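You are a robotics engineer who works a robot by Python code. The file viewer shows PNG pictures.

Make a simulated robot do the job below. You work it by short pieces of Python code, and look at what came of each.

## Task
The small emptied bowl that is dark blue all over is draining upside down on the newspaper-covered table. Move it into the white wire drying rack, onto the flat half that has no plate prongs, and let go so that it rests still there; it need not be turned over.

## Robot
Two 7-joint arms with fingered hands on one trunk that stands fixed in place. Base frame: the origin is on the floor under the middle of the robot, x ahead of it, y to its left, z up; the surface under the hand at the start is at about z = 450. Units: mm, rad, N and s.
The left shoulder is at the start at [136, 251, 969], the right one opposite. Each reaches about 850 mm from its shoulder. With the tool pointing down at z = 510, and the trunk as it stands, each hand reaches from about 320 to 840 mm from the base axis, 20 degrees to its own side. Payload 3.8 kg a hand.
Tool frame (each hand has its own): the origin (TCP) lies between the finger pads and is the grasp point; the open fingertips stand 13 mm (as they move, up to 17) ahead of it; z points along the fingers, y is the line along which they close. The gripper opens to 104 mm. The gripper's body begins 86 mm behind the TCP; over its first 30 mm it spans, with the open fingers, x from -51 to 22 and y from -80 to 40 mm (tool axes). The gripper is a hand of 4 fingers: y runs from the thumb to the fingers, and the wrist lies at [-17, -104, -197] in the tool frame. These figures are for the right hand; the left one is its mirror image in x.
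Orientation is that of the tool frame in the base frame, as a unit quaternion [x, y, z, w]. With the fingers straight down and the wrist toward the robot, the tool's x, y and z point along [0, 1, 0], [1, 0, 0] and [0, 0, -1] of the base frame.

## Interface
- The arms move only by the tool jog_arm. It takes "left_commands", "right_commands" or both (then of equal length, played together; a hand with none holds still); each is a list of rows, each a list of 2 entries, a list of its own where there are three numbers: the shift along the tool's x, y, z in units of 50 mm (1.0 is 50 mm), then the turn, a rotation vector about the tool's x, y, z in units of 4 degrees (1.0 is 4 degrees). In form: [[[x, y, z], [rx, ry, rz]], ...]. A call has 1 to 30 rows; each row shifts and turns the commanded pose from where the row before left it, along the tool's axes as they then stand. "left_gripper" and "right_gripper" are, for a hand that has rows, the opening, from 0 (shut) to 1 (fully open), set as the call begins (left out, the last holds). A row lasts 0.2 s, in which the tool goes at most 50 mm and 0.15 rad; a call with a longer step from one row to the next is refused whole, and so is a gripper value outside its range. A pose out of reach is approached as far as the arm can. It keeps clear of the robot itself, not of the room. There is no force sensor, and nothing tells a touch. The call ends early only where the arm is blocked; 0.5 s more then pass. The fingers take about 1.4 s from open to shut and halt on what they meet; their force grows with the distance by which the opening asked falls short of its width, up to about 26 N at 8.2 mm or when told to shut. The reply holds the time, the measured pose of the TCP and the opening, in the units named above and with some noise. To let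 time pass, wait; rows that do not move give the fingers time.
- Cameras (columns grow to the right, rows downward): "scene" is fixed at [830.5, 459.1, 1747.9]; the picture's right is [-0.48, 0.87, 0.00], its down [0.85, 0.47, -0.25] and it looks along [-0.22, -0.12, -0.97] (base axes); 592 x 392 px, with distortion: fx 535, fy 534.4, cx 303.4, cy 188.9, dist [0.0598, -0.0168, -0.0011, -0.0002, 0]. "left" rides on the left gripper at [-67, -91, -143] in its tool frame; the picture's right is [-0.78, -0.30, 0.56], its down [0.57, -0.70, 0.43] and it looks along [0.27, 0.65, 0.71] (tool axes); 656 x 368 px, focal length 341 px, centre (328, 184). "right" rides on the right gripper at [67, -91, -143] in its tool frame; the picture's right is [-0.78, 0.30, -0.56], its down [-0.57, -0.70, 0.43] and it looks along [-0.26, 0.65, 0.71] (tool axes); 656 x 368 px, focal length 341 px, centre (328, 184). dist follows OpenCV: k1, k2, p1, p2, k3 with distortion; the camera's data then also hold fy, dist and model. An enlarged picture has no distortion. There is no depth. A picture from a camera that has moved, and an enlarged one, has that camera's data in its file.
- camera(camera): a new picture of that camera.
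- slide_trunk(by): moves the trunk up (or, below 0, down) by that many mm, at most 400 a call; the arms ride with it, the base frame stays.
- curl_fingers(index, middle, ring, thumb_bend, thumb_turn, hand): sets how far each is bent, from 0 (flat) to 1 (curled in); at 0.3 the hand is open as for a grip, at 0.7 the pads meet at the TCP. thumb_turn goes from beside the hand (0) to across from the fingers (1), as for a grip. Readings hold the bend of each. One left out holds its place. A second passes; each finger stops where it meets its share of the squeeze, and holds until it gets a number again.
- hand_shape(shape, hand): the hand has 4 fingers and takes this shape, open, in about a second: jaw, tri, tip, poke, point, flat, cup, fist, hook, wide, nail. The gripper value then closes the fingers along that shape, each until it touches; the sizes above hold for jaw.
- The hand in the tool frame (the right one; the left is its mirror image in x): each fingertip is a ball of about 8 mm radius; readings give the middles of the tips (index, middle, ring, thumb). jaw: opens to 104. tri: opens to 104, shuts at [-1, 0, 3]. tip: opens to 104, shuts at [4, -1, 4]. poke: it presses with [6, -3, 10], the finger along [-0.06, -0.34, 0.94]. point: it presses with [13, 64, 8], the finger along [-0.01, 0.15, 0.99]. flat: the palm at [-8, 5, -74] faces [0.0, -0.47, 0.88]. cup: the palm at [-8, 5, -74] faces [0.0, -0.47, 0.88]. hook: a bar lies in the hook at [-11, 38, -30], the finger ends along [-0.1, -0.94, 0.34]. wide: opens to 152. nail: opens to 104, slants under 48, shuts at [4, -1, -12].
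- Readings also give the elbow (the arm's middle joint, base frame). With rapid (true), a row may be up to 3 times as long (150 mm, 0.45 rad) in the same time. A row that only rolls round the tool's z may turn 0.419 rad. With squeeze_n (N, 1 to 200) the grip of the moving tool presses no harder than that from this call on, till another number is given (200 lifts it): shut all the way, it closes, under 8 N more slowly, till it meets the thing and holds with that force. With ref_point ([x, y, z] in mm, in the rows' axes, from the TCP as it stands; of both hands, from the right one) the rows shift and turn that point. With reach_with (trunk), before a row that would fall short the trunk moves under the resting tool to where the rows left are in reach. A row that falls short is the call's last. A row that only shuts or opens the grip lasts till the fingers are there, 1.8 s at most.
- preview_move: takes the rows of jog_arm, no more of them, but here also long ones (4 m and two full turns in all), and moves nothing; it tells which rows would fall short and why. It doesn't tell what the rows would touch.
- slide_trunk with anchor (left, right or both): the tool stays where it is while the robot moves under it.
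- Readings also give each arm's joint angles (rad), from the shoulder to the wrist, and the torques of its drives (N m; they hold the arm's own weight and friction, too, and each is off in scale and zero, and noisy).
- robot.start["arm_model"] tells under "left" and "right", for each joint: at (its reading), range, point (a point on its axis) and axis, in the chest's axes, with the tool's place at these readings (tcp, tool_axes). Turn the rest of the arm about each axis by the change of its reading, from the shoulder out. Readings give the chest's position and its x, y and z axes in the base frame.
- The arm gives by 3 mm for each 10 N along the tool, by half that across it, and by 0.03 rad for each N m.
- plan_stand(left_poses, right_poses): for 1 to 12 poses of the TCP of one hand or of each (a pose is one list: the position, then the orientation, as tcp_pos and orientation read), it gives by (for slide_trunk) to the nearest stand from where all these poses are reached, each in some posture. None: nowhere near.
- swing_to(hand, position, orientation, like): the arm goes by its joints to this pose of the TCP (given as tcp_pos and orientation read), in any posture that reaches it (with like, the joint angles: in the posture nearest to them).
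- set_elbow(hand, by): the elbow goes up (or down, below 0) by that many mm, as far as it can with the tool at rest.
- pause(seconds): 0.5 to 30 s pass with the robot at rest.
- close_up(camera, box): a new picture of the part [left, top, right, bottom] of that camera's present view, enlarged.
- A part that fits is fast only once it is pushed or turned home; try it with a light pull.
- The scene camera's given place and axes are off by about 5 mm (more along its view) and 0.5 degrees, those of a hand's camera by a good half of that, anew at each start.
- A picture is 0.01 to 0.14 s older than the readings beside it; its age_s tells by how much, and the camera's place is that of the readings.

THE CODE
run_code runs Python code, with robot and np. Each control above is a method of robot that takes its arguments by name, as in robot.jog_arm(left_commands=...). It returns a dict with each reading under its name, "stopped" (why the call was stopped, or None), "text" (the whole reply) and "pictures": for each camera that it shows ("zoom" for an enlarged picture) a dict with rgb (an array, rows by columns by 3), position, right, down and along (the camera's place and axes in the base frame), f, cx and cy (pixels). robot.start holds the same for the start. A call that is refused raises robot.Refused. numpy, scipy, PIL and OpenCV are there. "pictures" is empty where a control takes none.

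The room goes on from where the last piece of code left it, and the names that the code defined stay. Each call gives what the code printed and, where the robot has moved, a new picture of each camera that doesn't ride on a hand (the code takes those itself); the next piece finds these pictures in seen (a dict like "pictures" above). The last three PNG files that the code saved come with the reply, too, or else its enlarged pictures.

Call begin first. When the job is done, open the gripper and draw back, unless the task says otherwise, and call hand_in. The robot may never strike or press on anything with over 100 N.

Request:
begin()

```text
The code runs in /workdir/runs/start0.
time_s: 0.0
left_tcp_pos: [339.0, 490.8, 708.0]
left_orientation: [0.708, 0.706, -0.001, -0.001]
left_grip_width: 103.4
left_shape: jaw
left_bend: [0.3, 0.3, 0.3, 0.3, 0.98]
left_fingertips: [[-12.2, 58.9, 2.5], [11.1, 59.7, 4.0], [34.6, 60.3, -0.1], [0.6, -60.4, 1.0]]
left_joint angles: [-0.339, 0.531, 1.103, 2.398, 1.173, -1.527, -0.148]
left_joint torques: [-0.53, 7.31, 5.13, 3.1, 0.22, 0.81, 0.06]
left_elbow: [-14.1, 438.2, 751.8]
right_tcp_pos: [608.5, 66.3, 777.8]
right_orientation: [0.707, 0.707, -0.001, 0.0]
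right_grip_width: 103.5
right_shape: jaw
right_bend: [0.3, 0.3, 0.3, 0.3, 0.98]
right_fingertips: [[12.6, 58.9, 3.4], [-11.0, 60.2, 4.5], [-34.7, 59.1, -0.1], [0.9, -60.4, 0.9]]
right_joint angles: [1.906, 0.08, -1.569, 1.616, -2.197, 1.552, -1.6]
right_joint torques: [17.08, -0.38, 4.36, 0.47, -1.04, -0.22, 0.07]
right_elbow: [461.0, -245.4, 978.4]
trunk travel left (down, up): [-125.0, 631.0]
chest position: [118.8, 0.5, 973.9]
chest axes: [[0.9496, -0.0006, -0.3136], [0.0002, 1.0, -0.0014], [0.3136, 0.0013, 0.9496]]
at 0 s; pictures: scene
```

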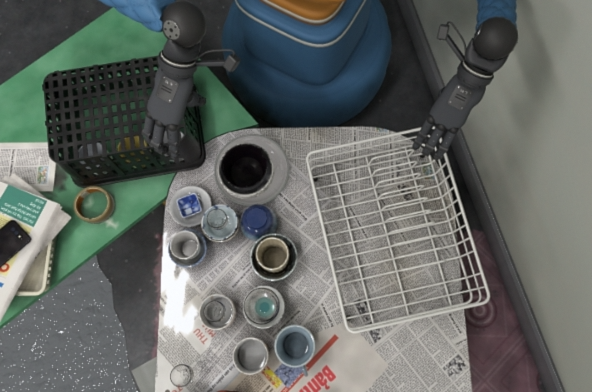

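```python
from PIL import Image
def save(p,name,scale=1):
    im=Image.fromarray(np.asarray(p['rgb']).astype(np.uint8))
    if scale!=1: im=im.resize((int(im.width*scale),int(im.height*scale)),Image.LANCZOS)
    im.save(name)
r=robot.close_up(camera='scene',box=[160,120,330,290])
print(r['text'])
z=r['pictures']['zoom']; print({k:v for k,v in z.items() if k!='rgb'}, z['rgb'].shape)
save(z,'a.png')
r=robot.close_up(camera='scene',box=[290,110,510,350])
z2=r['pictures']['zoom']; save(z2,'b.png')
r=robot.camera(camera='right'); save(r['pictures']['right'],'c.png')
print(robot.start.keys())
print(robot.start['arm_model'])
print({k:v for k,v in robot.start['pictures']['scene'].items() if k!='rgb'})
```

```text
2.31 times; it has an f, cx and cy of its own
{'position': array([ 830.5,  459.1, 1747.9]), 'right': array([-0.4846,  0.8747,  0.    ]), 'down': array([ 0.846 ,  0.4687, -0.2541]), 'along': array([-0.2222, -0.1231, -0.9672]), 'f': 1235.5, 'cx': 430.1, 'cy': 159.0, 'age_s': 0.077} (393, 592, 3)
dict_keys(['stopped', 'text', 'time_s', 'left_tcp_pos', 'left_orientation', 'left_grip_width', 'left_shape', 'left_bend', 'left_fingertips', 'left_joint angles', 'left_joint torques', 'left_elbow', 'right_tcp_pos', 'right_orientation', 'right_grip_width', 'right_shape', 'right_bend', 'right_fingertips', 'right_joint angles', 'right_joint torques', 'right_elbow', 'trunk travel left (down, up)', 'chest position', 'chest axes', 'pictures', 'arm_model'])
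{'left': {'at': [-0.33824, 0.5311, 1.10235, 2.39861, 1.17373, -1.52629, -0.14853], 'range': [[-1.15192, 2.96706], [-0.40143, 2.56563], [-2.56563, 2.56563], [0.03491, 2.51327], [-2.86234, 2.86234], [-2.00713, 2.00713], [-3.00197, 3.00197]], 'point': [[15.8, 180.3, 0.3], [15.7, 249.3, 0.4], [-11.6, 298.4, -78.3], [-58.5, 435.6, -253.7], [5.2, 476.5, -188.8], [126.0, 506.2, -29.2], [171.3, 506.2, -60.4]], 'axis': [[0.0004, -1.0, -0.0014], [0.9447, 0.0009, -0.328], [0.283, -0.5074, 0.8139], [0.7681, -0.3883, -0.5092], [-0.5971, -0.1467, -0.7887], [0.0835, -0.9892, 0.1208], [-0.8236, -0.0003, 0.5672]], 'slides': [False, False, False, False, False, False, False], 'tcp': [287.3, 489.5, -182.6], 'tool_axes': [[0.0004, 1.0, 0.0011], [0.9486, -0.0007, 0.3164], [0.3164, 0.0009, -0.9486]]}, 'right': {'at': [1.90677, 0.08116, -1.5687, 1.61583, -2.19824, 1.55125, -1.60082], 'range': [[-1.15192, 2.96706], [-0.40143, 2.56563], [-2.56563, 2.56563], [0.03491, 2.51327], [-2.86234, 2.86234], [-2.00713, 2.00713], [-3.00197, 3.00197]], 'point': [[15.9, -183.0, -0.2], [16.0, -252.0, -0.3], [106.9, -259.9, 31.9], [321.1, -248.7, 107.7], [352.1, -154.6, 119.1], [358.8, 47.7, 122.2], [404.1, 47.7, 91.0]], 'axis': [[0.0004, -1.0, -0.0014], [0.3334, 0.0014, -0.9428], [0.9397, -0.0811, 0.3322], [-0.3336, -0.0036, 0.9427], [0.0329, 0.9993, 0.0154], [-0.5668, 0.0314, -0.8232], [0.8237, 0.0013, -0.5671]], 'slides': [False, False, False, False, False, False, False], 'tcp': [520.1, 64.8, -31.2], 'tool_axes': [[-0.0003, 1.0, 0.0018], [0.9486, -0.0003, 0.3165], [0.3165, 0.0018, -0.9486]]}}
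{'position': array([ 830.5,  459.1, 1747.9]), 'right': array([-0.4846,  0.8747,  0.    ]), 'down': array([ 0.846 ,  0.4687, -0.2541]), 'along': array([-0.2222, -0.1231, -0.9672]), 'f': 535.0, 'cx': 303.4, 'cy': 188.9, 'fy': 534.4, 'dist': array([ 0.0598, -0.0168, -0.0011, -0.0002,  0.    ]), 'model': 'radial', 'age_s': 0.077}
at 0 s; pictures: a.png, b.png, c.png
```

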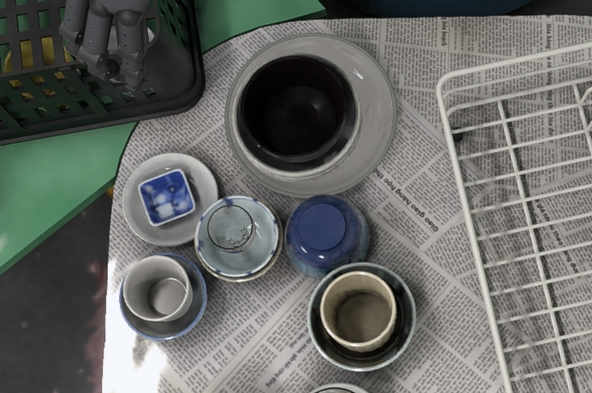

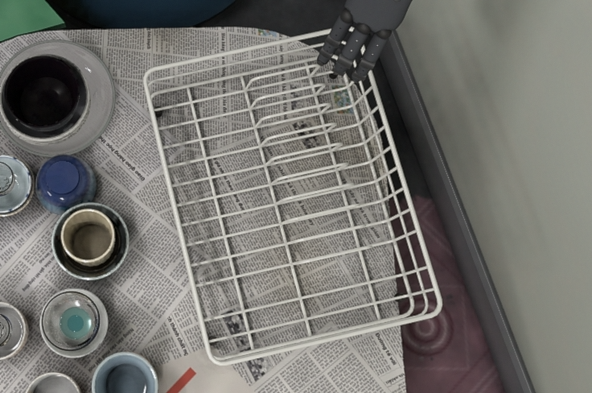

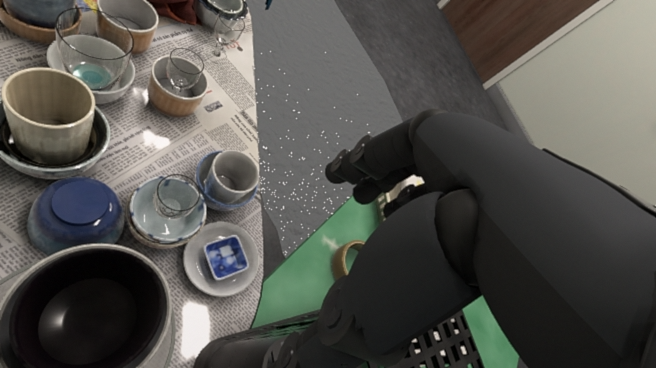

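```python
import cv2
from scipy.spatial.transform import Rotation as Rot
np.set_printoptions(precision=3,suppress=True)
pr0=robot.camera(camera='right')['pictures']['right']
pl0=robot.camera(camera='left')['pictures']['left']
save(pl0,'a.png')
r=robot.close_up(camera='scene',box=[215,180,315,290]); zs=r['pictures']['zoom']; save(zs,'b.png',2)
r=robot.close_up(camera='right',box=[0,130,200,290]); zr=r['pictures']['zoom']; save(zr,'c.png',2)
for p in (pr0,pl0,zs,zr): print({k:v for k,v in p.items() if k!='rgb'},p['rgb'].shape)
```

```text
{'position': array([517.6, 134. , 920.1]), 'right': array([ 0.297, -0.775,  0.557]), 'down': array([-0.702, -0.573, -0.423]), 'along': array([ 0.647, -0.266, -0.715]), 'f': 341.1, 'cx': 328.0, 'cy': 184.0, 'age_s': 0.104} (368, 656, 3)
{'position': array([247.9, 424.6, 850.6]), 'right': array([-0.299, -0.777, -0.554]), 'down': array([-0.701,  0.573, -0.424]), 'along': array([ 0.647,  0.262, -0.716]), 'f': 341.1, 'cx': 328.0, 'cy': 184.0, 'age_s': 0.08} (368, 656, 3)
{'position': array([ 830.5,  459.1, 1747.9]), 'right': array([-0.485,  0.875,  0.   ]), 'down': array([ 0.846,  0.469, -0.254]), 'along': array([-0.222, -0.123, -0.967]), 'f': 1909.6, 'cx': 432.6, 'cy': 31.6, 'age_s': 0.077} (393, 592, 3)
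{'position': array([517.6, 134. , 920.1]), 'right': array([ 0.297, -0.775,  0.557]), 'down': array([-0.702, -0.573, -0.423]), 'along': array([ 0.647, -0.266, -0.715]), 'f': 784.5, 'cx': 754.4, 'cy': 124.2, 'age_s': 0.104} (368, 656, 3)
at 0 s; pictures: a.png, b.png, c.png
```

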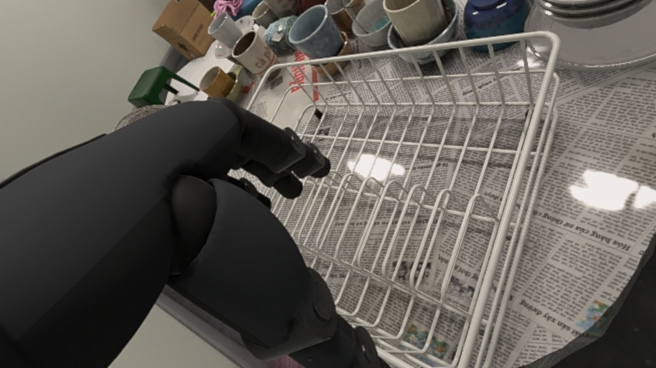

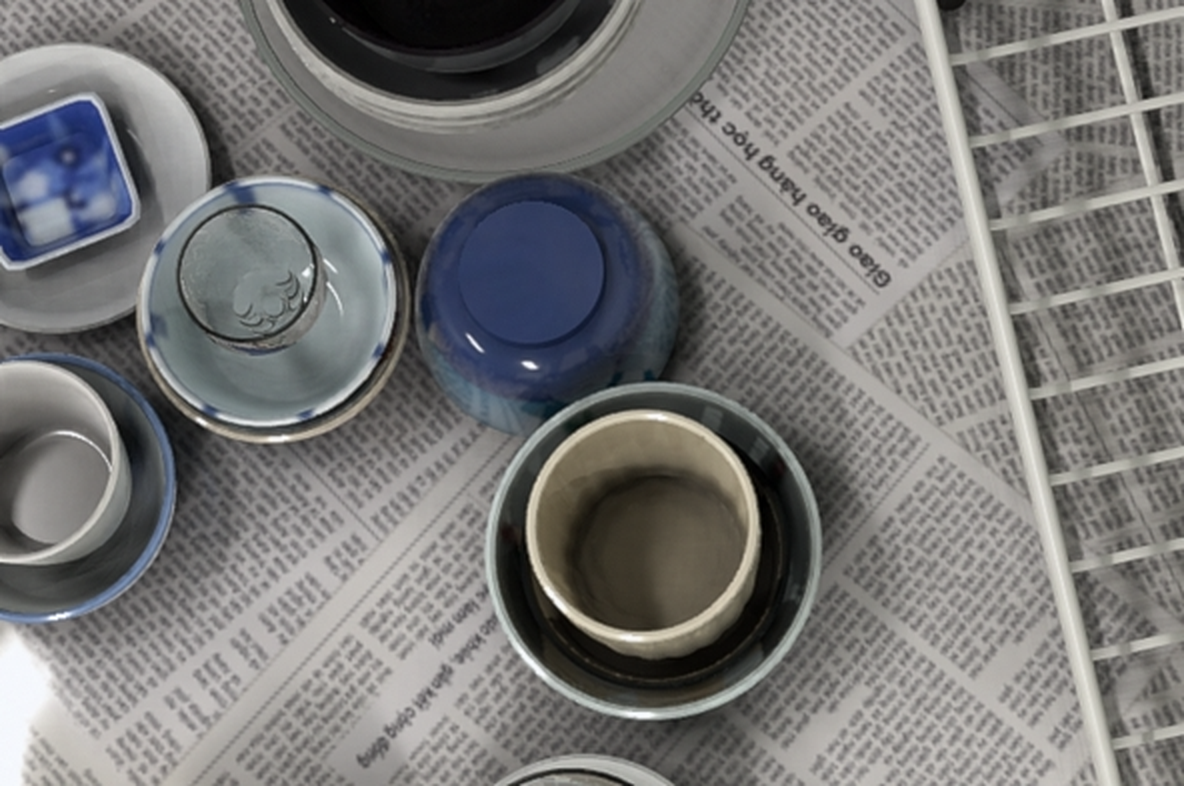

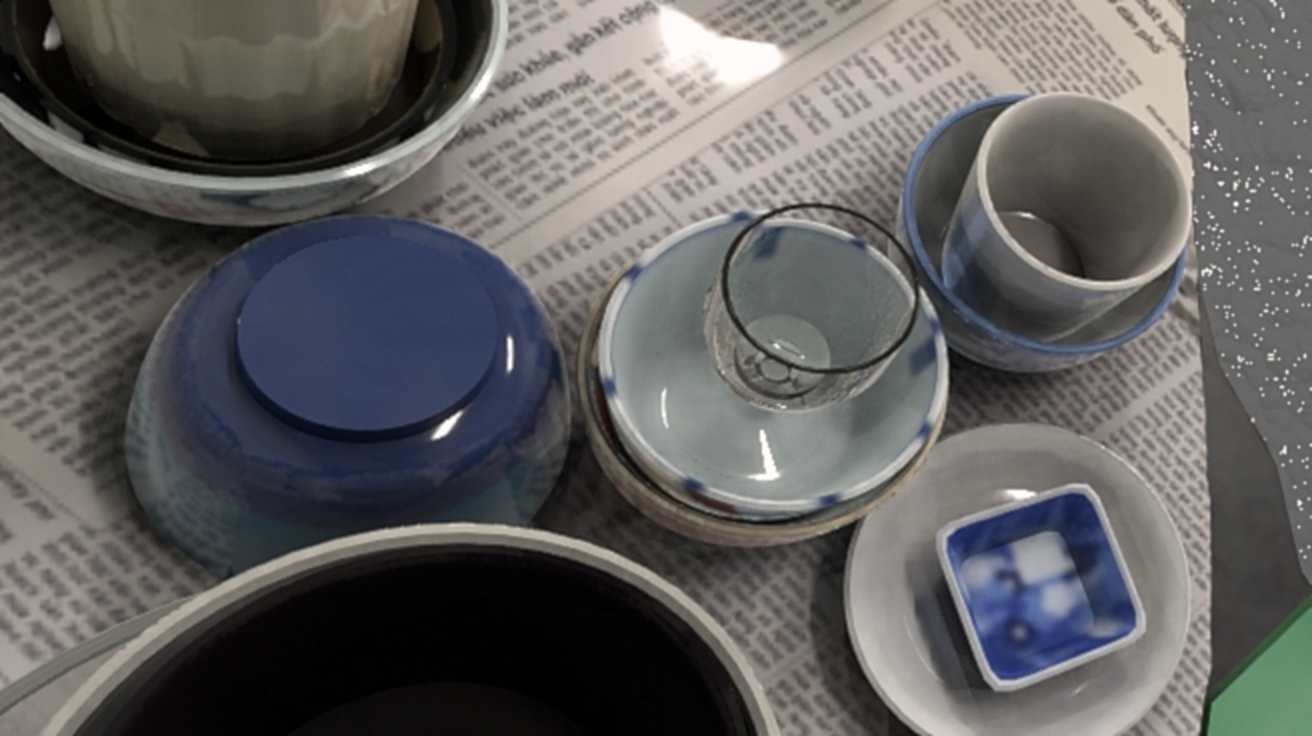

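```python
def ray(p,u,v):
    if 'dist' in p and p.get('dist') is not None:
        K=np.array([[p['f'],0,p['cx']],[0,p.get('fy',p['f']),p['cy']],[0,0,1.]])
        x,y=cv2.undistortPoints(np.array([[[u,v]]],float),K,np.array(p['dist'],float))[0,0]
    else: x,y=(u-p['cx'])/p['f'],(v-p['cy'])/p['f']
    d=x*np.array(p['right'])+y*np.array(p['down'])+np.array(p['along'])
    return np.array(p['position'],float),d/np.linalg.norm(d)
def onz(p,u,v,z):
    o,d=ray(p,u,v); return o+d*(z-o[2])/d[2]
def tri(*obs):
    A=np.zeros((3,3));b=np.zeros(3);R=[]
    for p,u,v in obs:
        o,d=ray(p,u,v);M=np.eye(3)-np.outer(d,d);A+=M;b+=M@o;R.append((o,M))
    X=np.linalg.solve(A,b); return X,[round(float(np.linalg.norm(M@(X-o))),1) for o,M in R]
def proj(p,X):
    X=np.atleast_2d(X)-np.array(p['position'])
    c=np.stack([X@np.array(p['right']),X@np.array(p['down']),X@np.array(p['along'])],1)
    x=c[:,0]/c[:,2];y=c[:,1]/c[:,2]
    if p.get('dist') is not None:
        k1,k2,p1,p2,k3=p['dist'];r2=x*x+y*y;s=1+k1*r2+k2*r2**2+k3*r2**3
        x,y=x*s+2*p1*x*y+p2*(r2+2*x*x),y*s+p1*(r2+2*y*y)+2*p2*x*y
    return np.stack([x*p['f']+p['cx'],y*p.get('fy',p['f'])+p['cy']],1)
print('foot',tri((zs,266,136),(zr,184,166)))
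print('glass top',tri((zs,124,137),(zr,410,144)))
print('blue-white rim',tri((zs,135,150),(zr,387,181)))
for z in (490,500,510):
    a=onz(zs,229,136,z);b=onz(zs,303,136,z);print(z,(a+b)/2,np.linalg.norm(a-b))
for z in (445,450,455):
    a=onz(zs,207.5,152,z);b=onz(zs,340,152,z);print(z,(a+b)/2,np.linalg.norm(a-b))
print('beige cup',tri((zs,322,263),(pr0,48,95)))
print('sq',tri((zs,46,47),(zr,544,243)))
```

```text
foot (array([661.748, 235.305, 496.374]), [2.7, 2.7])
glass top (array([712.271, 161.194, 537.592]), [3.9, 3.9])
blue-white rim (array([711.405, 160.984, 489.334]), [3.5, 3.5])
490 [659.116 236.28  490.   ] 49.68349039761519
500 [660.478 238.051 500.   ] 49.28851869559101
510 [661.841 239.822 510.   ] 48.893546993566915
445 [660.156 238.716 445.   ] 91.94323884459087
450 [660.81  239.562 450.   ] 91.59039810913687
455 [661.464 240.408 455.   ] 91.23755737368288
beige cup (array([721.559, 317.296, 548.551]), [1.7, 1.7])
sq (array([689.516,  88.373, 567.211]), [9.5, 9.5])
at 0 s; pictures: none, as the robot has not moved
```

```python
S={'r':robot.start}
def upd(r):
    if 'left_tcp_pos' in r: S['r']=r
    return r
def pose(h):
    r=S['r']; return np.array(r[h+'_tcp_pos'],float),Rot.from_quat(r[h+'_orientation'])
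def rows_to(p0,R0,p1,R1,step=25,astep=0.08):
    rv=(R0.inv()*R1).as_rotvec(); d=np.array(p1,float)-p0
    n=max(1,int(np.ceil(max(np.linalg.norm(d)/step,np.linalg.norm(rv)/astep))))
    rows=[];R=R0
    for i in range(n):
        rows.append([(R.inv().apply(d/n)/50).tolist(),(np.degrees(rv/n)/4).tolist()])
        R=R*Rot.from_rotvec(rv/n)
    return rows
def show(h):
    r=S['r']; print(h,r[h+'_tcp_pos'],r[h+'_orientation'],'w',r[h+'_grip_width'],'elbow',r[h+'_elbow'],'t',r['time_s'],'stop',r.get('stopped'))
def go(h,p1=None,R1=None,step=25,astep=0.08,grip=None,**kw):
    p0,R0=pose(h)
    if p1 is None:p1=p0
    if R1 is None:R1=R0
    rows=rows_to(p0,R0,p1,R1,step,astep)
    while rows:
        a={h+'_commands':rows[:30]}; rows=rows[30:]
        if grip is not None:a[h+'_gripper']=grip
        r=upd(robot.jog_arm(**a,**kw))
        if r['stopped']: print('STOPPED',r['text']);break
    show(h); return r
def prev(h,p1,R1):
    p0,R0=pose(h); rows=rows_to(p0,R0,p1,R1,45,0.14)
    print(robot.preview_move(**{h+'_commands':rows[:30]})['text'])
DOWN=Rot.from_matrix(np.array([[0,1,0],[1,0,0],[0,0,-1.]]).T)
def yawR(deg,base=DOWN): return Rot.from_euler('z',deg,degrees=True)*base
sc=robot.start['pictures']['scene']
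print('rack near-right corner',tri((sc,308,154),(pl0,555,37)))
print('rack far-right corner',tri((sc,349,331),(pl0,269,66)))
for u,v in [(308,154),(435,128),(490,302),(349,331)]: print(onz(sc,u,v,560))
for z in (470,480):
  a=onz(sc,215,168,z);b=onz(sc,290,168,z);print('plate',z,(a+b)/2,np.linalg.norm(a-b))
r=robot.close_up(camera='left',box=[380,0,656,130]); zl=r['pictures']['zoom']; save(zl,'a.png',2)
r=robot.close_up(camera='scene',box=[295,120,500,340]); z2=r['pictures']['zoom']; save(z2,'b.png',2.5)
```

```text
rack near-right corner (array([480.352, 274.037, 571.771]), [4.4, 4.4])
rack far-right corner (array([786.77 , 541.077, 579.574]), [3.2, 3.2])
[478.622 276.436 560.   ]
[277.554 507.186 560.   ]
[583.591 782.437 560.   ]
[785.489 545.634 560.   ]
plate 470 [551.218 159.43  470.   ] 186.72305121967227
plate 480 [553.404 161.776 480.   ] 185.26188014822944
at 0 s; pictures: a.png, b.png
```

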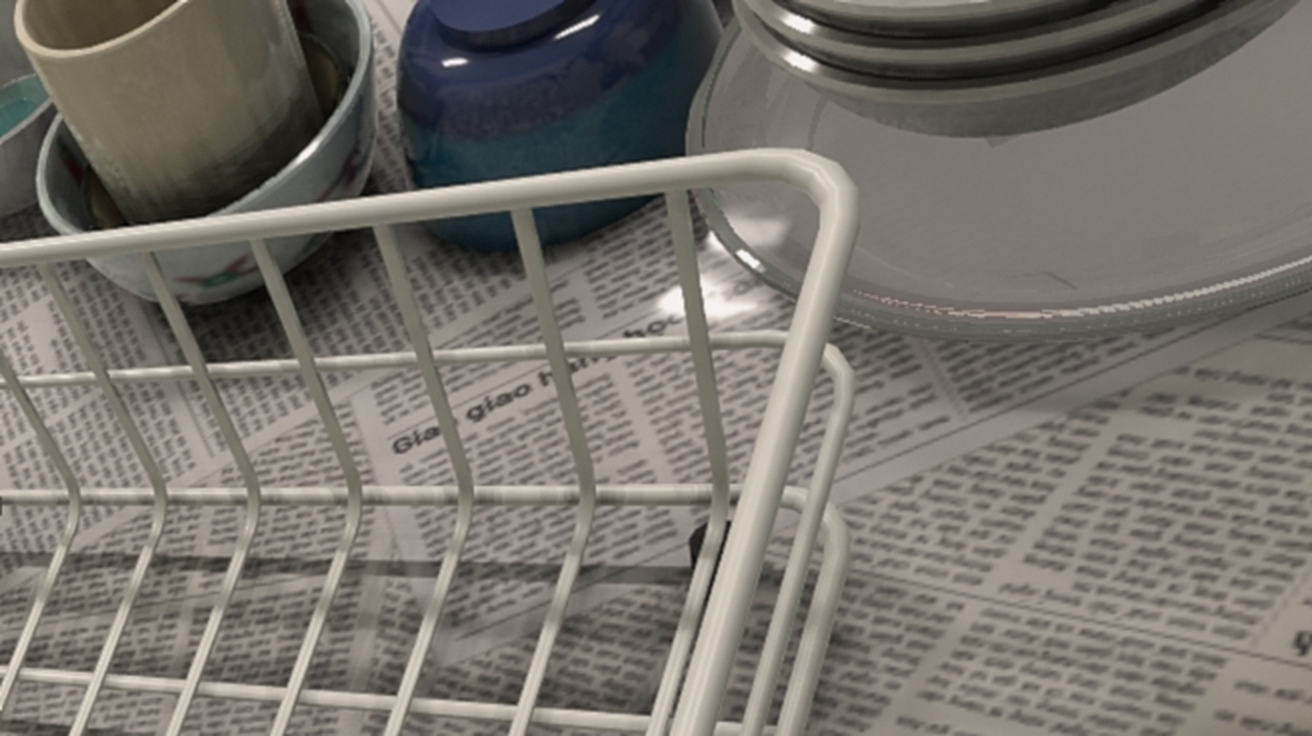

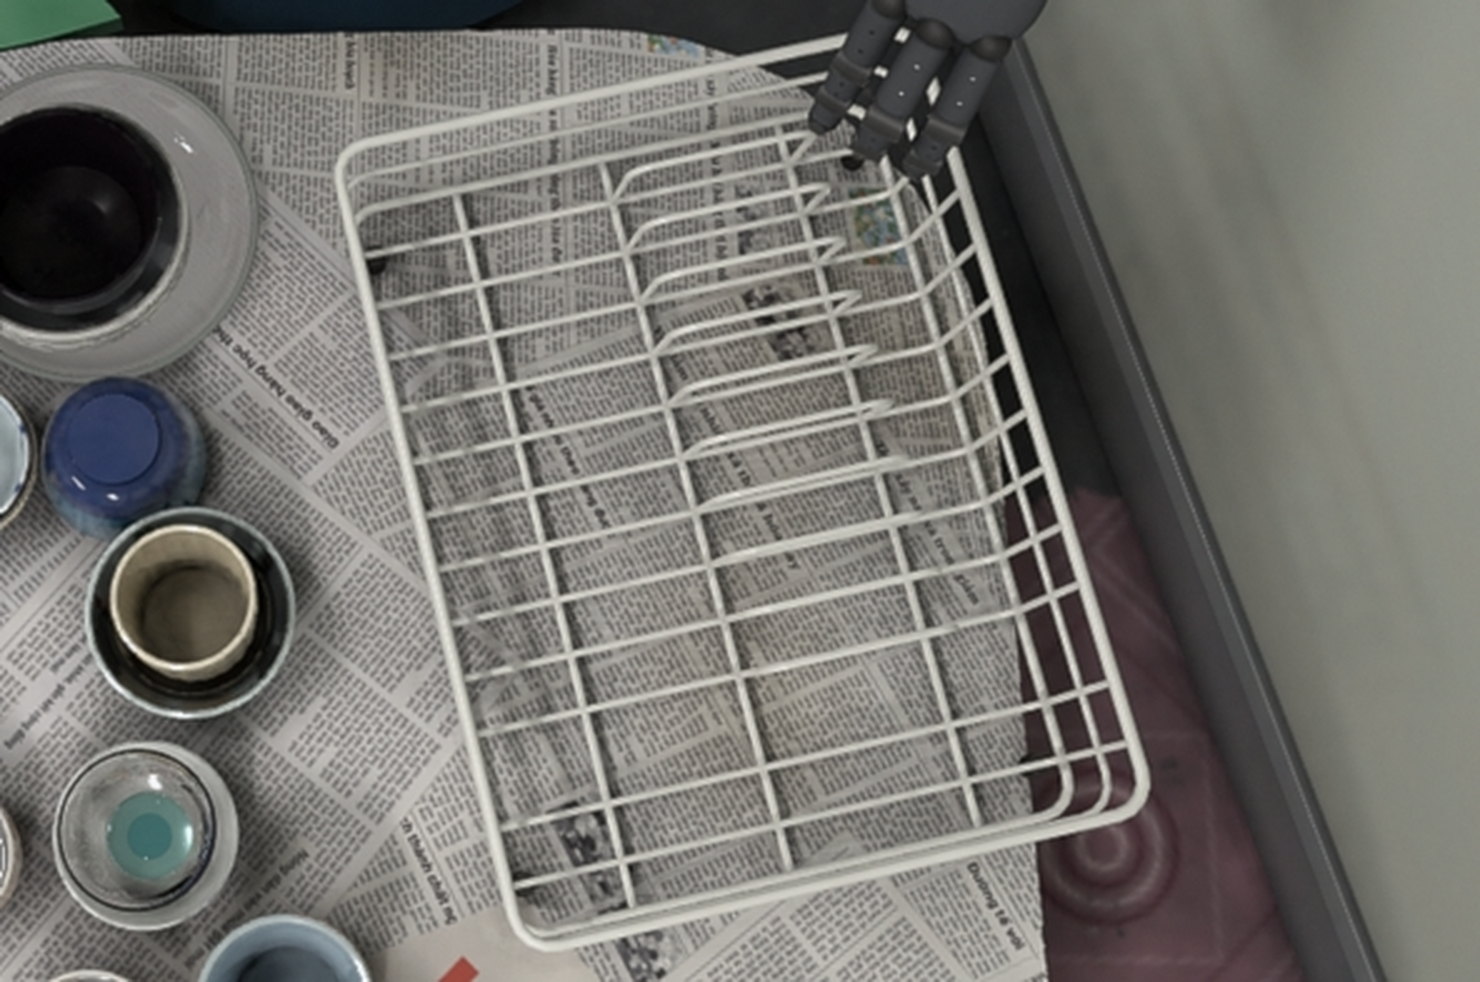

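```python
go('right',[580,-30,800],yawR(30))
go('left',[400,470,760],DOWN)
go('left',[600,340,740],DOWN)
pl1=robot.camera(camera='left')['pictures']['left']; save(pl1,'a.png',2)
pr1=robot.camera(camera='right')['pictures']['right']; save(pr1,'b.png',2)
```

```text
right [578.2, -29.9, 802.6] [0.5, 0.866, 0.0, 0.001] w 103.5 elbow [427.9, -388.8, 979.7] t 2.5 stop None
left [399.6, 471.4, 763.1] [0.707, 0.707, 0.001, -0.001] w 103.4 elbow [52.2, 499.9, 781.7] t 4.5 stop None
left [598.3, 339.2, 737.2] [0.706, 0.708, -0.002, 0.0] w 103.7 elbow [260.6, 507.7, 813.7] t 7.0 stop None
at 7 s; pictures: scene, a.png, b.png
```

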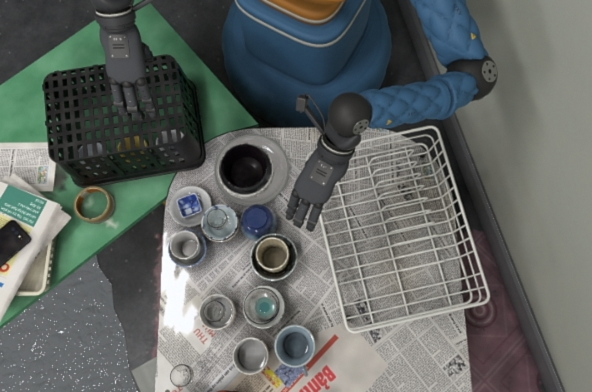

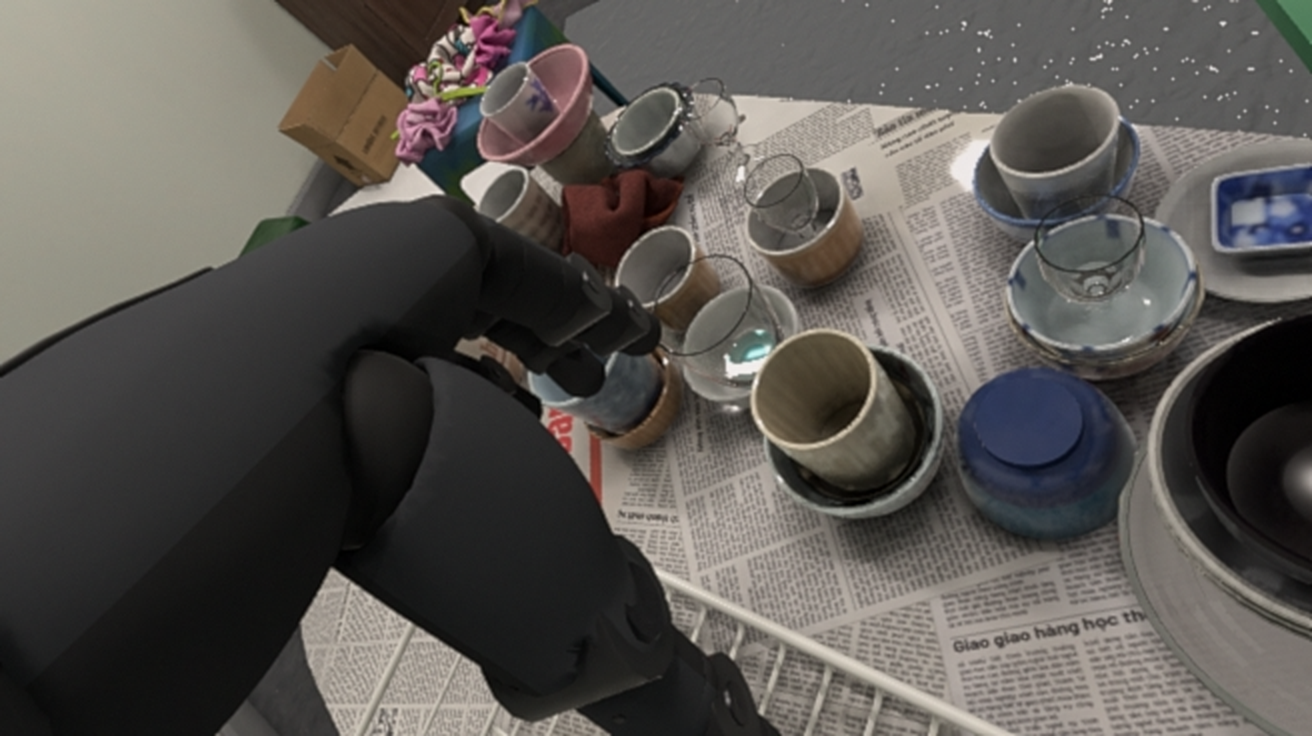

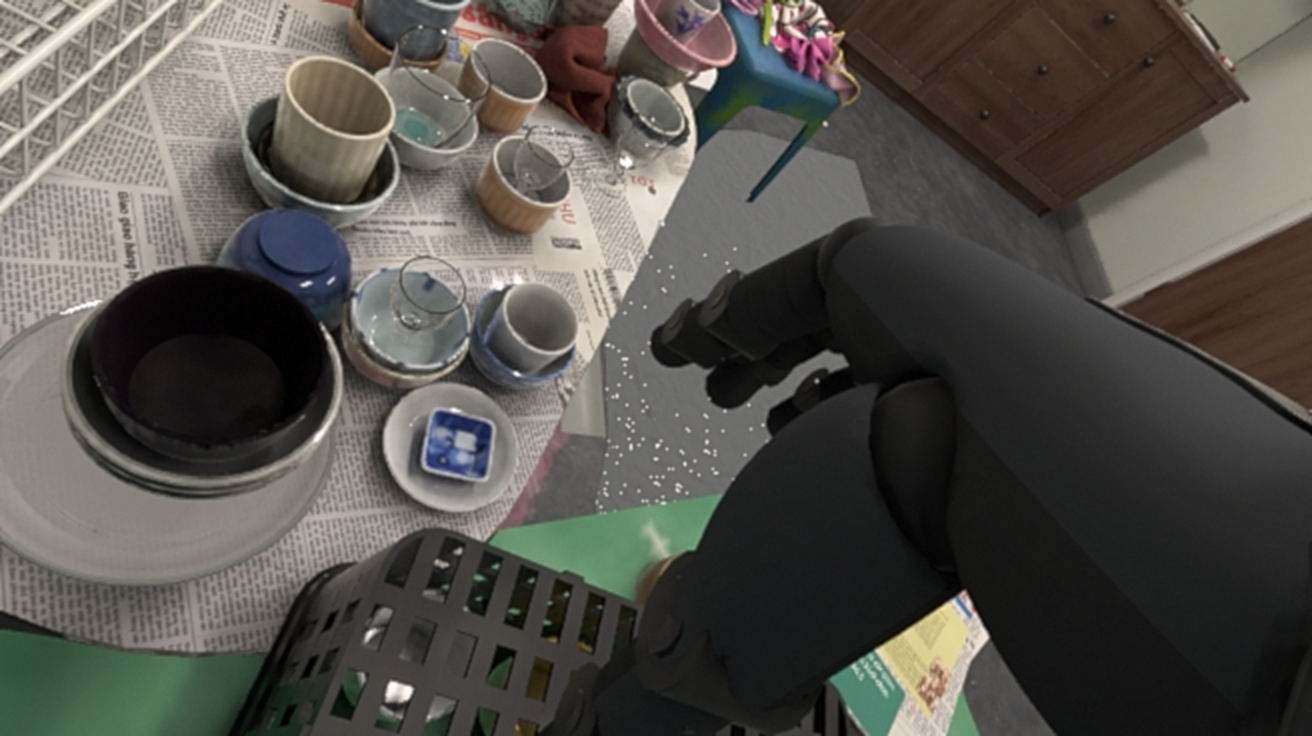

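```python
zl1=robot.close_up(camera='left',box=[360,90,656,290])['pictures']['zoom']; save(zl1,'a.png',2)
zl1b=robot.close_up(camera='left',box=[450,170,600,280])['pictures']['zoom']; save(zl1b,'b.png',2)
zr1=robot.close_up(camera='right',box=[80,20,280,200])['pictures']['zoom']; save(zr1,'c.png',2)
```

```text
at 7 s; pictures: a.png, b.png, c.png
```

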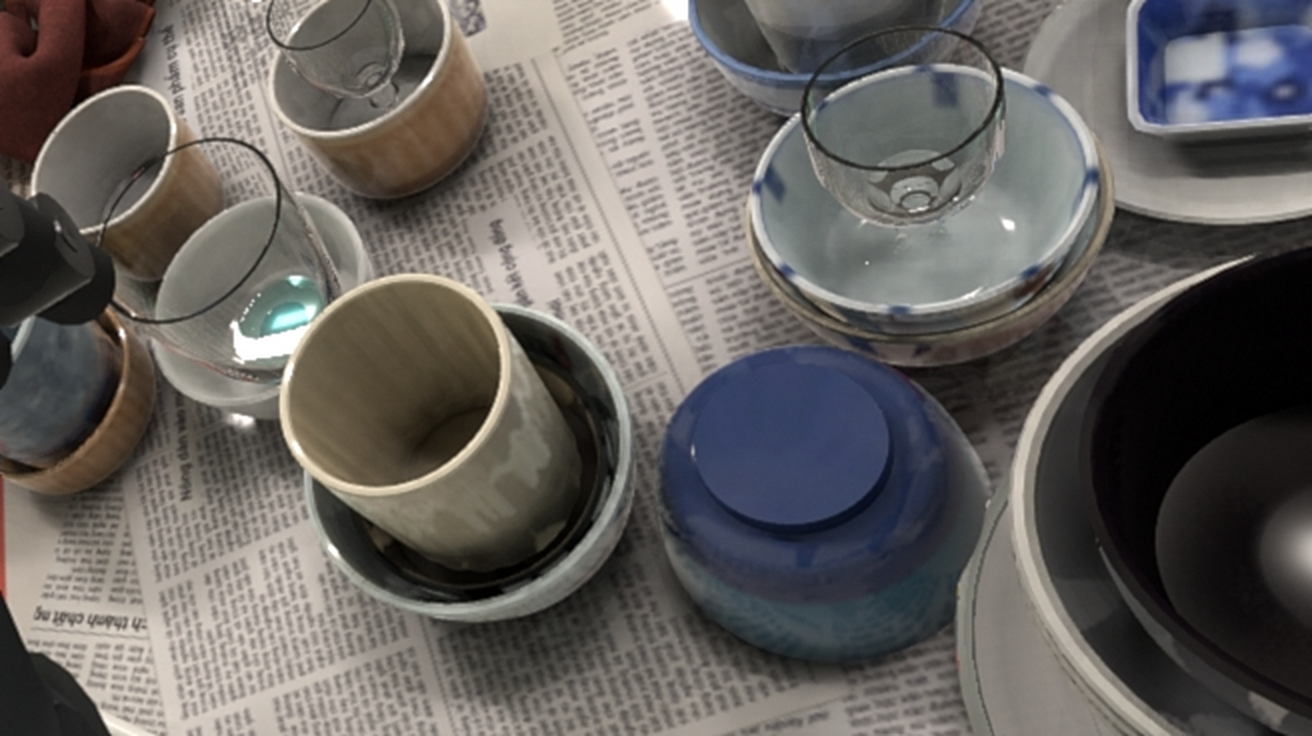

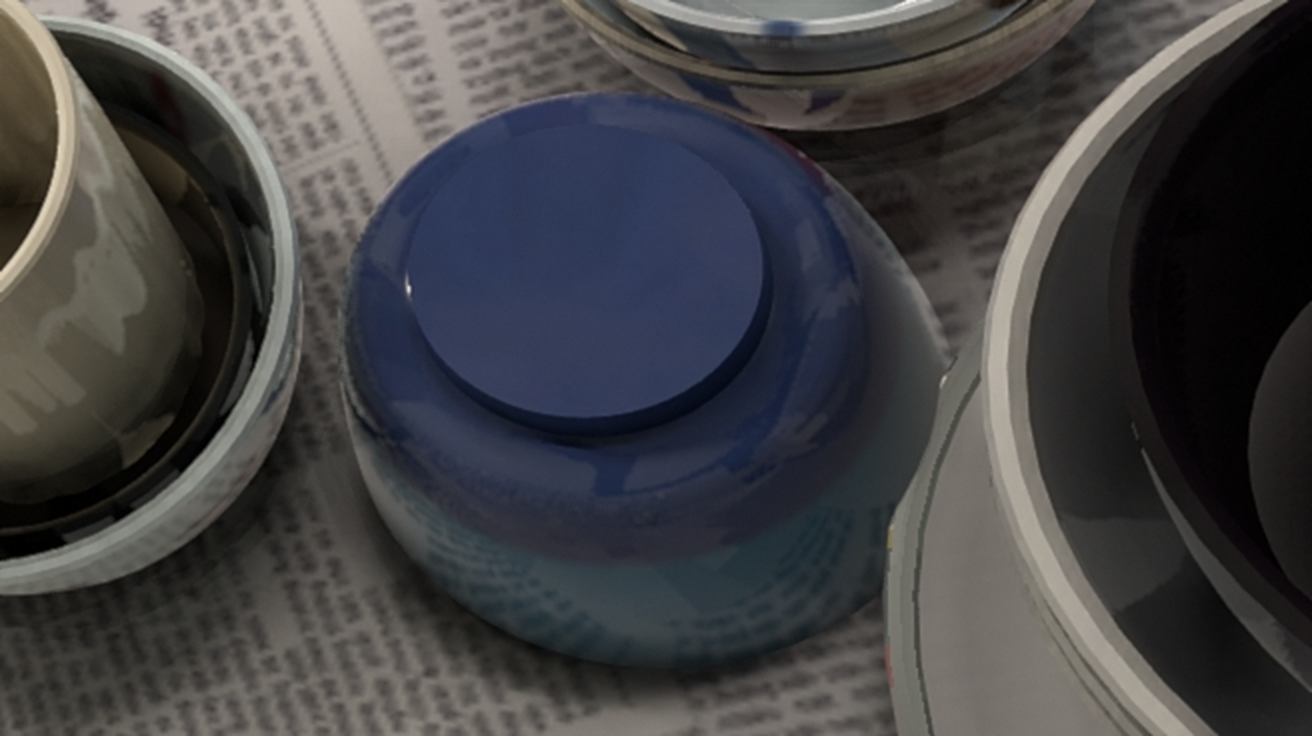

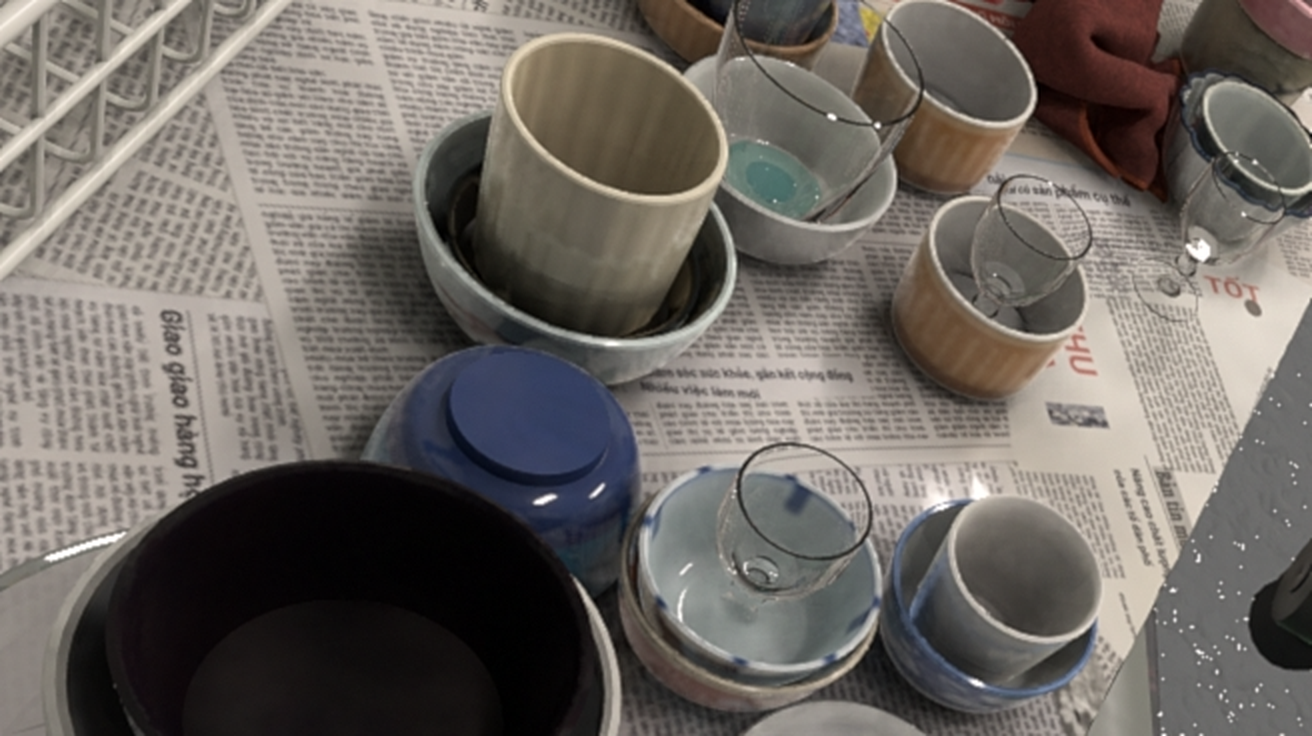

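```python
from scipy.optimize import least_squares
def fitc(name,obs,x0,fixz=None):
    def res(x):
        z=x[2] if fixz is None else fixz
        out=[]
        for p,pts,s in obs:
            for u,v in pts:
                X=onz(p,u/s,v/s,z); out.append(np.hypot(X[0]-x[0],X[1]-x[1])-x[3])
        return np.array(out)
    o=least_squares(res,x0); x=o.x
    if fixz is not None:x[2]=fixz
    print(name,x.round(1),'rms',np.sqrt(np.mean(o.fun**2)).round(1)); return x
foot=[(zl1b,[(409,288),(590,125),(764,268),(590,417)],2),(zr1,[(449,395),(520,349),(609,425),(545,474)],2),(zr,[(238,335),(370,234),(499,325),(365,431)],2),(zs,[(458,272),(532,200),(605,272),(532,344)],2)]
C={}
C['foot']=fitc('foot',foot,[660,238,498,25])
for o in foot: fitc('  single',[o],[660,238,498,25],fixz=C['foot'][2])
for z in (440,445,450): fitc('rim',[(zl1b,[(660,667),(520,632),(800,640),(430,560),(880,595)],2)],[660,238,450,46],fixz=z)
C['cup']=fitc('cup',[(zl1,[(281,410),(410,274),(511,360),(375,495)],2),(zr1,[(501,85),(570,33),(728,150),(645,208)],2),(zs,[(526,525),(643,408),(760,525),(643,644)],2)],[720,317,550,38])
C['cupbowl']=fitc('cupbowl',[(zl1,[(633,440),(470,618),(305,490),(520,305)],2),(zr1,[(414,185),(738,265),(610,350)],2),(zs,[(486,550),(655,381),(821,550),(655,719)],2)],[720,317,500,55])
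C['bw']=fitc('bw',[(zl1,[(751,200),(930,64),(1100,170),(920,315)],2),(zr1,[(639,545),(720,467),(881,600),(790,678)],2),(zs,[(143,300),(270,176),(398,300),(270,426)],2)],[711,161,490,43])
C['bw2']=fitc('bw2',[(zl1,[(745,225),(1114,190),(920,343)],2),(zr1,[(619,570),(780,700)],2),(zs,[(136,315),(410,305),(275,443)],2)],[711,161,480,47])
C['glass']=fitc('glass',[(zl1,[(802,110),(910,27),(1004,90),(895,170)],2),(zr1,[(733,490),(795,443),(873,510),(815,557)],2),(zs,[(177,273),(248,205),(320,273),(248,343)],2)],[711,161,540,23])
C['black']=fitc('black',[(pr1,[(88,345),(215,265),(330,370),(205,450)],2),(zl1,[(1082,440),(1290,250),(1200,650)],2),(zs,[(430,55),(320,10),(540,15)],2)],[560,160,540,55])
C['grey']=fitc('grey',[(pr1,[(66,380),(342,380),(205,485)],2),(zl1,[(1011,490),(1250,258),(1130,720)],2),(zs,[(450,118),(275,10),(630,5)],2)],[560,160,520,65])
C['plate']=fitc('plate',[(pr1,[(150,585),(0,350),(333,450),(30,550)],2),(zl1,[(957,640),(1005,485)],2),(zs,[(490,182),(245,10),(750,10),(330,130)],2)],[550,160,470,93])
print('table',tri((zl1,497/2,222/2),(zr1,851/2,378/2)))
for k,c in C.items():
    d=c[:2]-C['foot'][:2]; print(k,'dist',np.linalg.norm(d).round(1),'gap',(np.linalg.norm(d)-c[3]).round(1),'ang',np.degrees(np.arctan2(d[1],d[0])).round(0),'z',c[2].round())
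```

```text
foot [663.1 233.5 500.5  24.9] rms 2.1
  single [664.4 231.7 500.5  25. ] rms 0.1
  single [664.2 233.  500.5  24.9] rms 0.3
  single [663.2 231.7 500.5  24.9] rms 0.1
  single [660.5 237.9 500.5  24.5] rms 0.0
rim [660.4 232.6 440.   44.9] rms 0.2
rim [658.7 233.1 445.   44.3] rms 0.2
rim [657.  233.5 450.   43.8] rms 0.2
cup [723.8 314.5 546.9  37.6] rms 2.7
cupbowl [723.  314.9 490.3  56.9] rms 2.6
bw [713.6 158.7 494.   43.6] rms 3.7
bw2 [712.2 159.8 481.8  46.6] rms 3.5
glass [712.9 159.6 542.5  23.4] rms 3.4
black [572.8 149.7 545.5  55.6] rms 1.7
grey [574.2 152.5 516.8  67.3] rms 2.9
plate [552.1 152.6 448.6  94.5] rms 2.6
table (array([833.441, 255.363, 437.312]), [1.1, 1.1])
foot dist 0.0 gap -24.9 ang 0.0 z 500.0
cup dist 101.2 gap 63.6 ang 53.0 z 547.0
cupbowl dist 101.0 gap 44.1 ang 54.0 z 490.0
bw dist 90.3 gap 46.6 ang -56.0 z 494.0
bw2 dist 88.6 gap 42.0 ang -56.0 z 482.0
glass dist 89.1 gap 65.7 ang -56.0 z 543.0
black dist 123.2 gap 67.6 ang -137.0 z 545.0
grey dist 120.3 gap 53.0 ang -138.0 z 517.0
plate dist 137.4 gap 42.9 ang -144.0 z 449.0
at 7 s; pictures: none, as the robot has not moved
```

```python
fh=fitc('foot hand cams',foot[:3],[660,238,498,25])
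sil=[(zl1b,[(342,370),(346,290),(370,220),(430,150),(520,105),(610,92),(720,108),(800,150),(860,200),(910,265),(945,350),(360,455),(395,520),(430,560),(520,632),(660,667),(800,640),(880,595)]),
 (zr,[(125,440),(135,385),(165,322),(215,268),(290,225),(380,215),(470,235),(535,295),(565,370),(571,430),(560,480),(530,522),(140,505),(180,552),(220,578)])]
for p,pts in sil:
    print('view')
    for z in range(428,502,4):
        d=[np.linalg.norm(onz(p,u/2,v/2,z)[:2]-fh[:2]) for u,v in pts]
        print(z,round(min(d),1),int(np.argmin(d)),end=' | ')
    print()
# table height by matching
def warp(p,z,x0=560,x1=860,y0=150,y1=450,s=2):
    xs=np.arange(x0,x1,1/s);ys=np.arange(y0,y1,1/s)
    X,Y=np.meshgrid(xs,ys,indexing='ij');P=np.stack([X.ravel(),Y.ravel(),np.full(X.size,z)],1)
    uv=proj(p,P).astype(np.float32)
    return cv2.remap(np.asarray(p['rgb']).astype(np.uint8),uv[:,0].reshape(X.shape),uv[:,1].reshape(X.shape),cv2.INTER_LINEAR)[::-1,::-1]
Image.fromarray(np.hstack([warp(zl1,435),warp(zr1,435),warp(zs,435)])).save('a.png')
```

```text
foot hand cams [663.  231.6 502.7  24.8] rms 0.4
view
428 44.2 16 | 432 45.2 16 | 436 45.9 13 | 440 45.7 10 | 444 45.6 10 | 448 45.4 10 | 452 45.4 10 | 456 45.1 9 | 460 44.6 9 | 464 44.1 9 | 468 43.4 8 | 472 42.6 8 | 476 41.7 7 | 480 40.5 7 | 484 39.5 7 | 488 37.8 5 | 492 35.9 5 | 496 34.0 4 | 500 32.0 4 | 
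view
428 45.8 14 | 432 46.6 14 | 436 47.3 11 | 440 46.9 9 | 444 46.6 8 | 448 45.8 8 | 452 45.0 8 | 456 44.2 8 | 460 43.6 8 | 464 42.9 8 | 468 42.4 8 | 472 41.7 7 | 476 40.4 7 | 480 39.2 3 | 484 37.9 3 | 488 36.4 5 | 492 34.4 5 | 496 32.5 5 | 500 30.5 5 |
at 7 s; pictures: a.png
```

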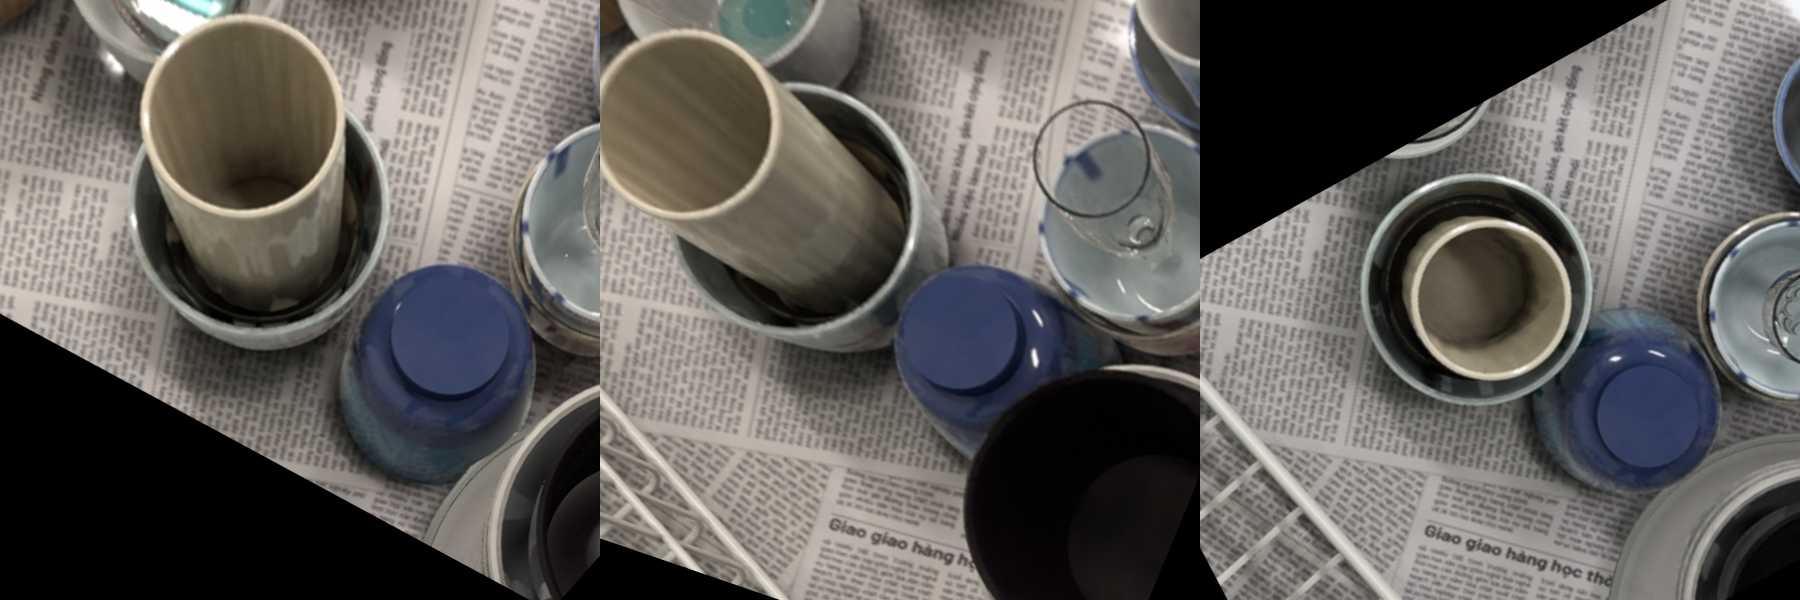

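```python
H={}
H['foot']=fh
H['cup']=fitc('cup',[(zl1,[(281,410),(410,274),(511,360),(375,495)],2),(zr1,[(501,85),(570,33),(728,150),(645,208)],2)],[720,317,550,38])
H['cupbowl']=fitc('cupbowl',[(zl1,[(633,440),(470,618),(305,490),(520,305)],2),(zr1,[(414,185),(738,265),(610,350),(490,112)],2),(zr,[(250,192),(507,20),(0,105)],2)],[720,317,500,55])
H['bw']=fitc('bw',[(zl1,[(751,200),(930,64),(1100,170),(920,315)],2),(zr1,[(639,545),(720,467),(881,600),(790,678)],2),(zr,[(598,355),(745,211),(948,365),(780,513)],2)],[711,161,490,43])
H['bw2']=fitc('bw2',[(zl1,[(745,225),(1114,190),(920,343)],2),(zr1,[(619,570),(780,700)],2),(zr,[(578,370),(770,535)],2)],[711,161,480,47])
H['glass']=fitc('glass',[(zl1,[(802,110),(910,27),(1004,90),(895,170)],2),(zr1,[(733,490),(795,443),(873,510),(815,557)],2)],[711,161,540,23])
H['black']=fitc('black',[(pr1,[(88,345),(215,265),(330,370),(205,450)],2),(zl1,[(1082,440),(1290,250),(1200,650)],2)],[560,160,540,55])
H['grey']=fitc('grey',[(pr1,[(66,380),(342,380),(205,485)],2),(zl1,[(1011,490),(1250,258),(1130,720)],2),(zr,[(450,523),(50,730),(778,730)],2)],[560,160,520,65])
H['plate']=fitc('plate',[(pr1,[(150,585),(0,350),(333,450),(30,550)],2),(zl1,[(957,640),(1005,485)],2),(pl1,[(1120,530),(1250,720)],2),(zl,[(686,140),(1000,343),(800,305),(1300,295)],2)],[550,160,470,93])
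for k,c in H.items():
    d=c[:2]-fh[:2]; print(k,d.round(),'dist',np.linalg.norm(d).round(1),'gap',(np.linalg.norm(d)-c[3]).round(1),'ang',np.degrees(np.arctan2(d[1],d[0])).round(0),'z',c[2].round())
for sh in ('tri','tip','nail','jaw'):
    r=upd(robot.hand_shape(shape=sh,hand='left')); print(sh,r['left_fingertips'],r['left_bend'],r['left_grip_width'])
    r=upd(robot.jog_arm(left_commands=[[[0,0,0],[0,0,0]]],left_gripper=0.5)); print('  .5',r['left_fingertips'],r['left_bend'],r['left_grip_width'])
r=upd(robot.jog_arm(left_commands=[[[0,0,0],[0,0,0]]],left_gripper=0.85)); print('  .85',r['left_fingertips'],r['left_bend'],r['left_grip_width'])
```

```text
cup [726.8 314.2 545.   38.1] rms 1.2
cupbowl [726.7 314.9 485.2  57.6] rms 0.9
bw [714.4 156.1 494.4  43.9] rms 0.6
bw2 [715.1 156.1 483.5  47.9] rms 0.4
glass [712.8 156.4 544.3  23.2] rms 0.6
black [572.4 148.3 547.9  55.5] rms 0.7
grey [575.1 149.9 516.5  67.3] rms 0.5
plate [553.2 148.1 463.3  94.2] rms 1.9
foot [0. 0.] dist 0.0 gap -24.8 ang 0.0 z 503.0
cup [64. 83.] dist 104.3 gap 66.3 ang 52.0 z 545.0
cupbowl [64. 83.] dist 104.8 gap 47.2 ang 53.0 z 485.0
bw [ 51. -76.] dist 91.4 gap 47.4 ang -56.0 z 494.0
bw2 [ 52. -75.] dist 91.7 gap 43.8 ang -55.0 z 484.0
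glass [ 50. -75.] dist 90.2 gap 67.0 ang -57.0 z 544.0
black [-91. -83.] dist 123.2 gap 67.7 ang -137.0 z 548.0
grey [-88. -82.] dist 120.0 gap 52.7 ang -137.0 z 516.0
plate [-110.  -84.] dist 138.0 gap 43.9 ang -143.0 z 463.0
tri [[-12.2, 58.9, 2.5], [11.1, 59.7, 4.0], [29.6, -8.5, -47.4], [0.6, -60.4, 1.0]] [0.3, 0.3, 0.92, 0.3, 0.98] 103.8
  .5 [[-9.7, 33.2, 4.3], [11.8, 32.8, 3.5], [30.1, -6.6, -53.4], [-0.2, -34.6, 3.0]] [0.51, 0.51, 0.95, 0.51, 1.0] 51.6
tip [[-11.8, 57.0, 2.5], [10.8, -2.9, -42.2], [30.1, -6.6, -53.4], [0.2, -58.4, 0.8]] [0.33, 0.91, 0.95, 0.34, 0.98] 98.4
  .5 [[-10.4, 30.9, 3.9], [10.2, -4.8, -45.8], [30.1, -6.6, -53.4], [0.2, -34.0, 1.7]] [0.51, 0.93, 0.95, 0.5, 1.0] 50.2
nail [[-11.8, 58.9, 2.6], [10.2, -4.8, -45.8], [30.1, -6.6, -53.4], [-0.1, -60.1, 1.0]] [0.32, 0.93, 0.95, 0.32, 0.98] 94.6
  .5 [[-10.0, 32.9, -8.6], [11.6, -3.3, -45.4], [30.1, -6.6, -53.4], [0.8, -34.2, -9.5]] [0.58, 0.93, 0.95, 0.4, 1.0] 52.7
jaw [[-12.1, 58.9, 2.6], [10.5, 54.4, 5.3], [34.5, 54.1, 2.2], [0.3, -58.8, 2.6]] [0.31, 0.34, 0.34, 0.3, 0.98] 99.9
  .5 [[-10.1, 33.3, 3.9], [10.6, 33.4, 4.0], [32.4, 33.7, 1.5], [0.5, -35.2, 3.2]] [0.5, 0.5, 0.5, 0.5, 1.0] 51.5
  .85 [[-11.8, 52.2, 3.9], [11.6, 51.8, 3.9], [34.8, 51.9, 1.0], [-0.3, -52.7, 3.6]] [0.36, 0.36, 0.36, 0.37, 0.99] 88.0
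at 19 s; pictures: scene
```

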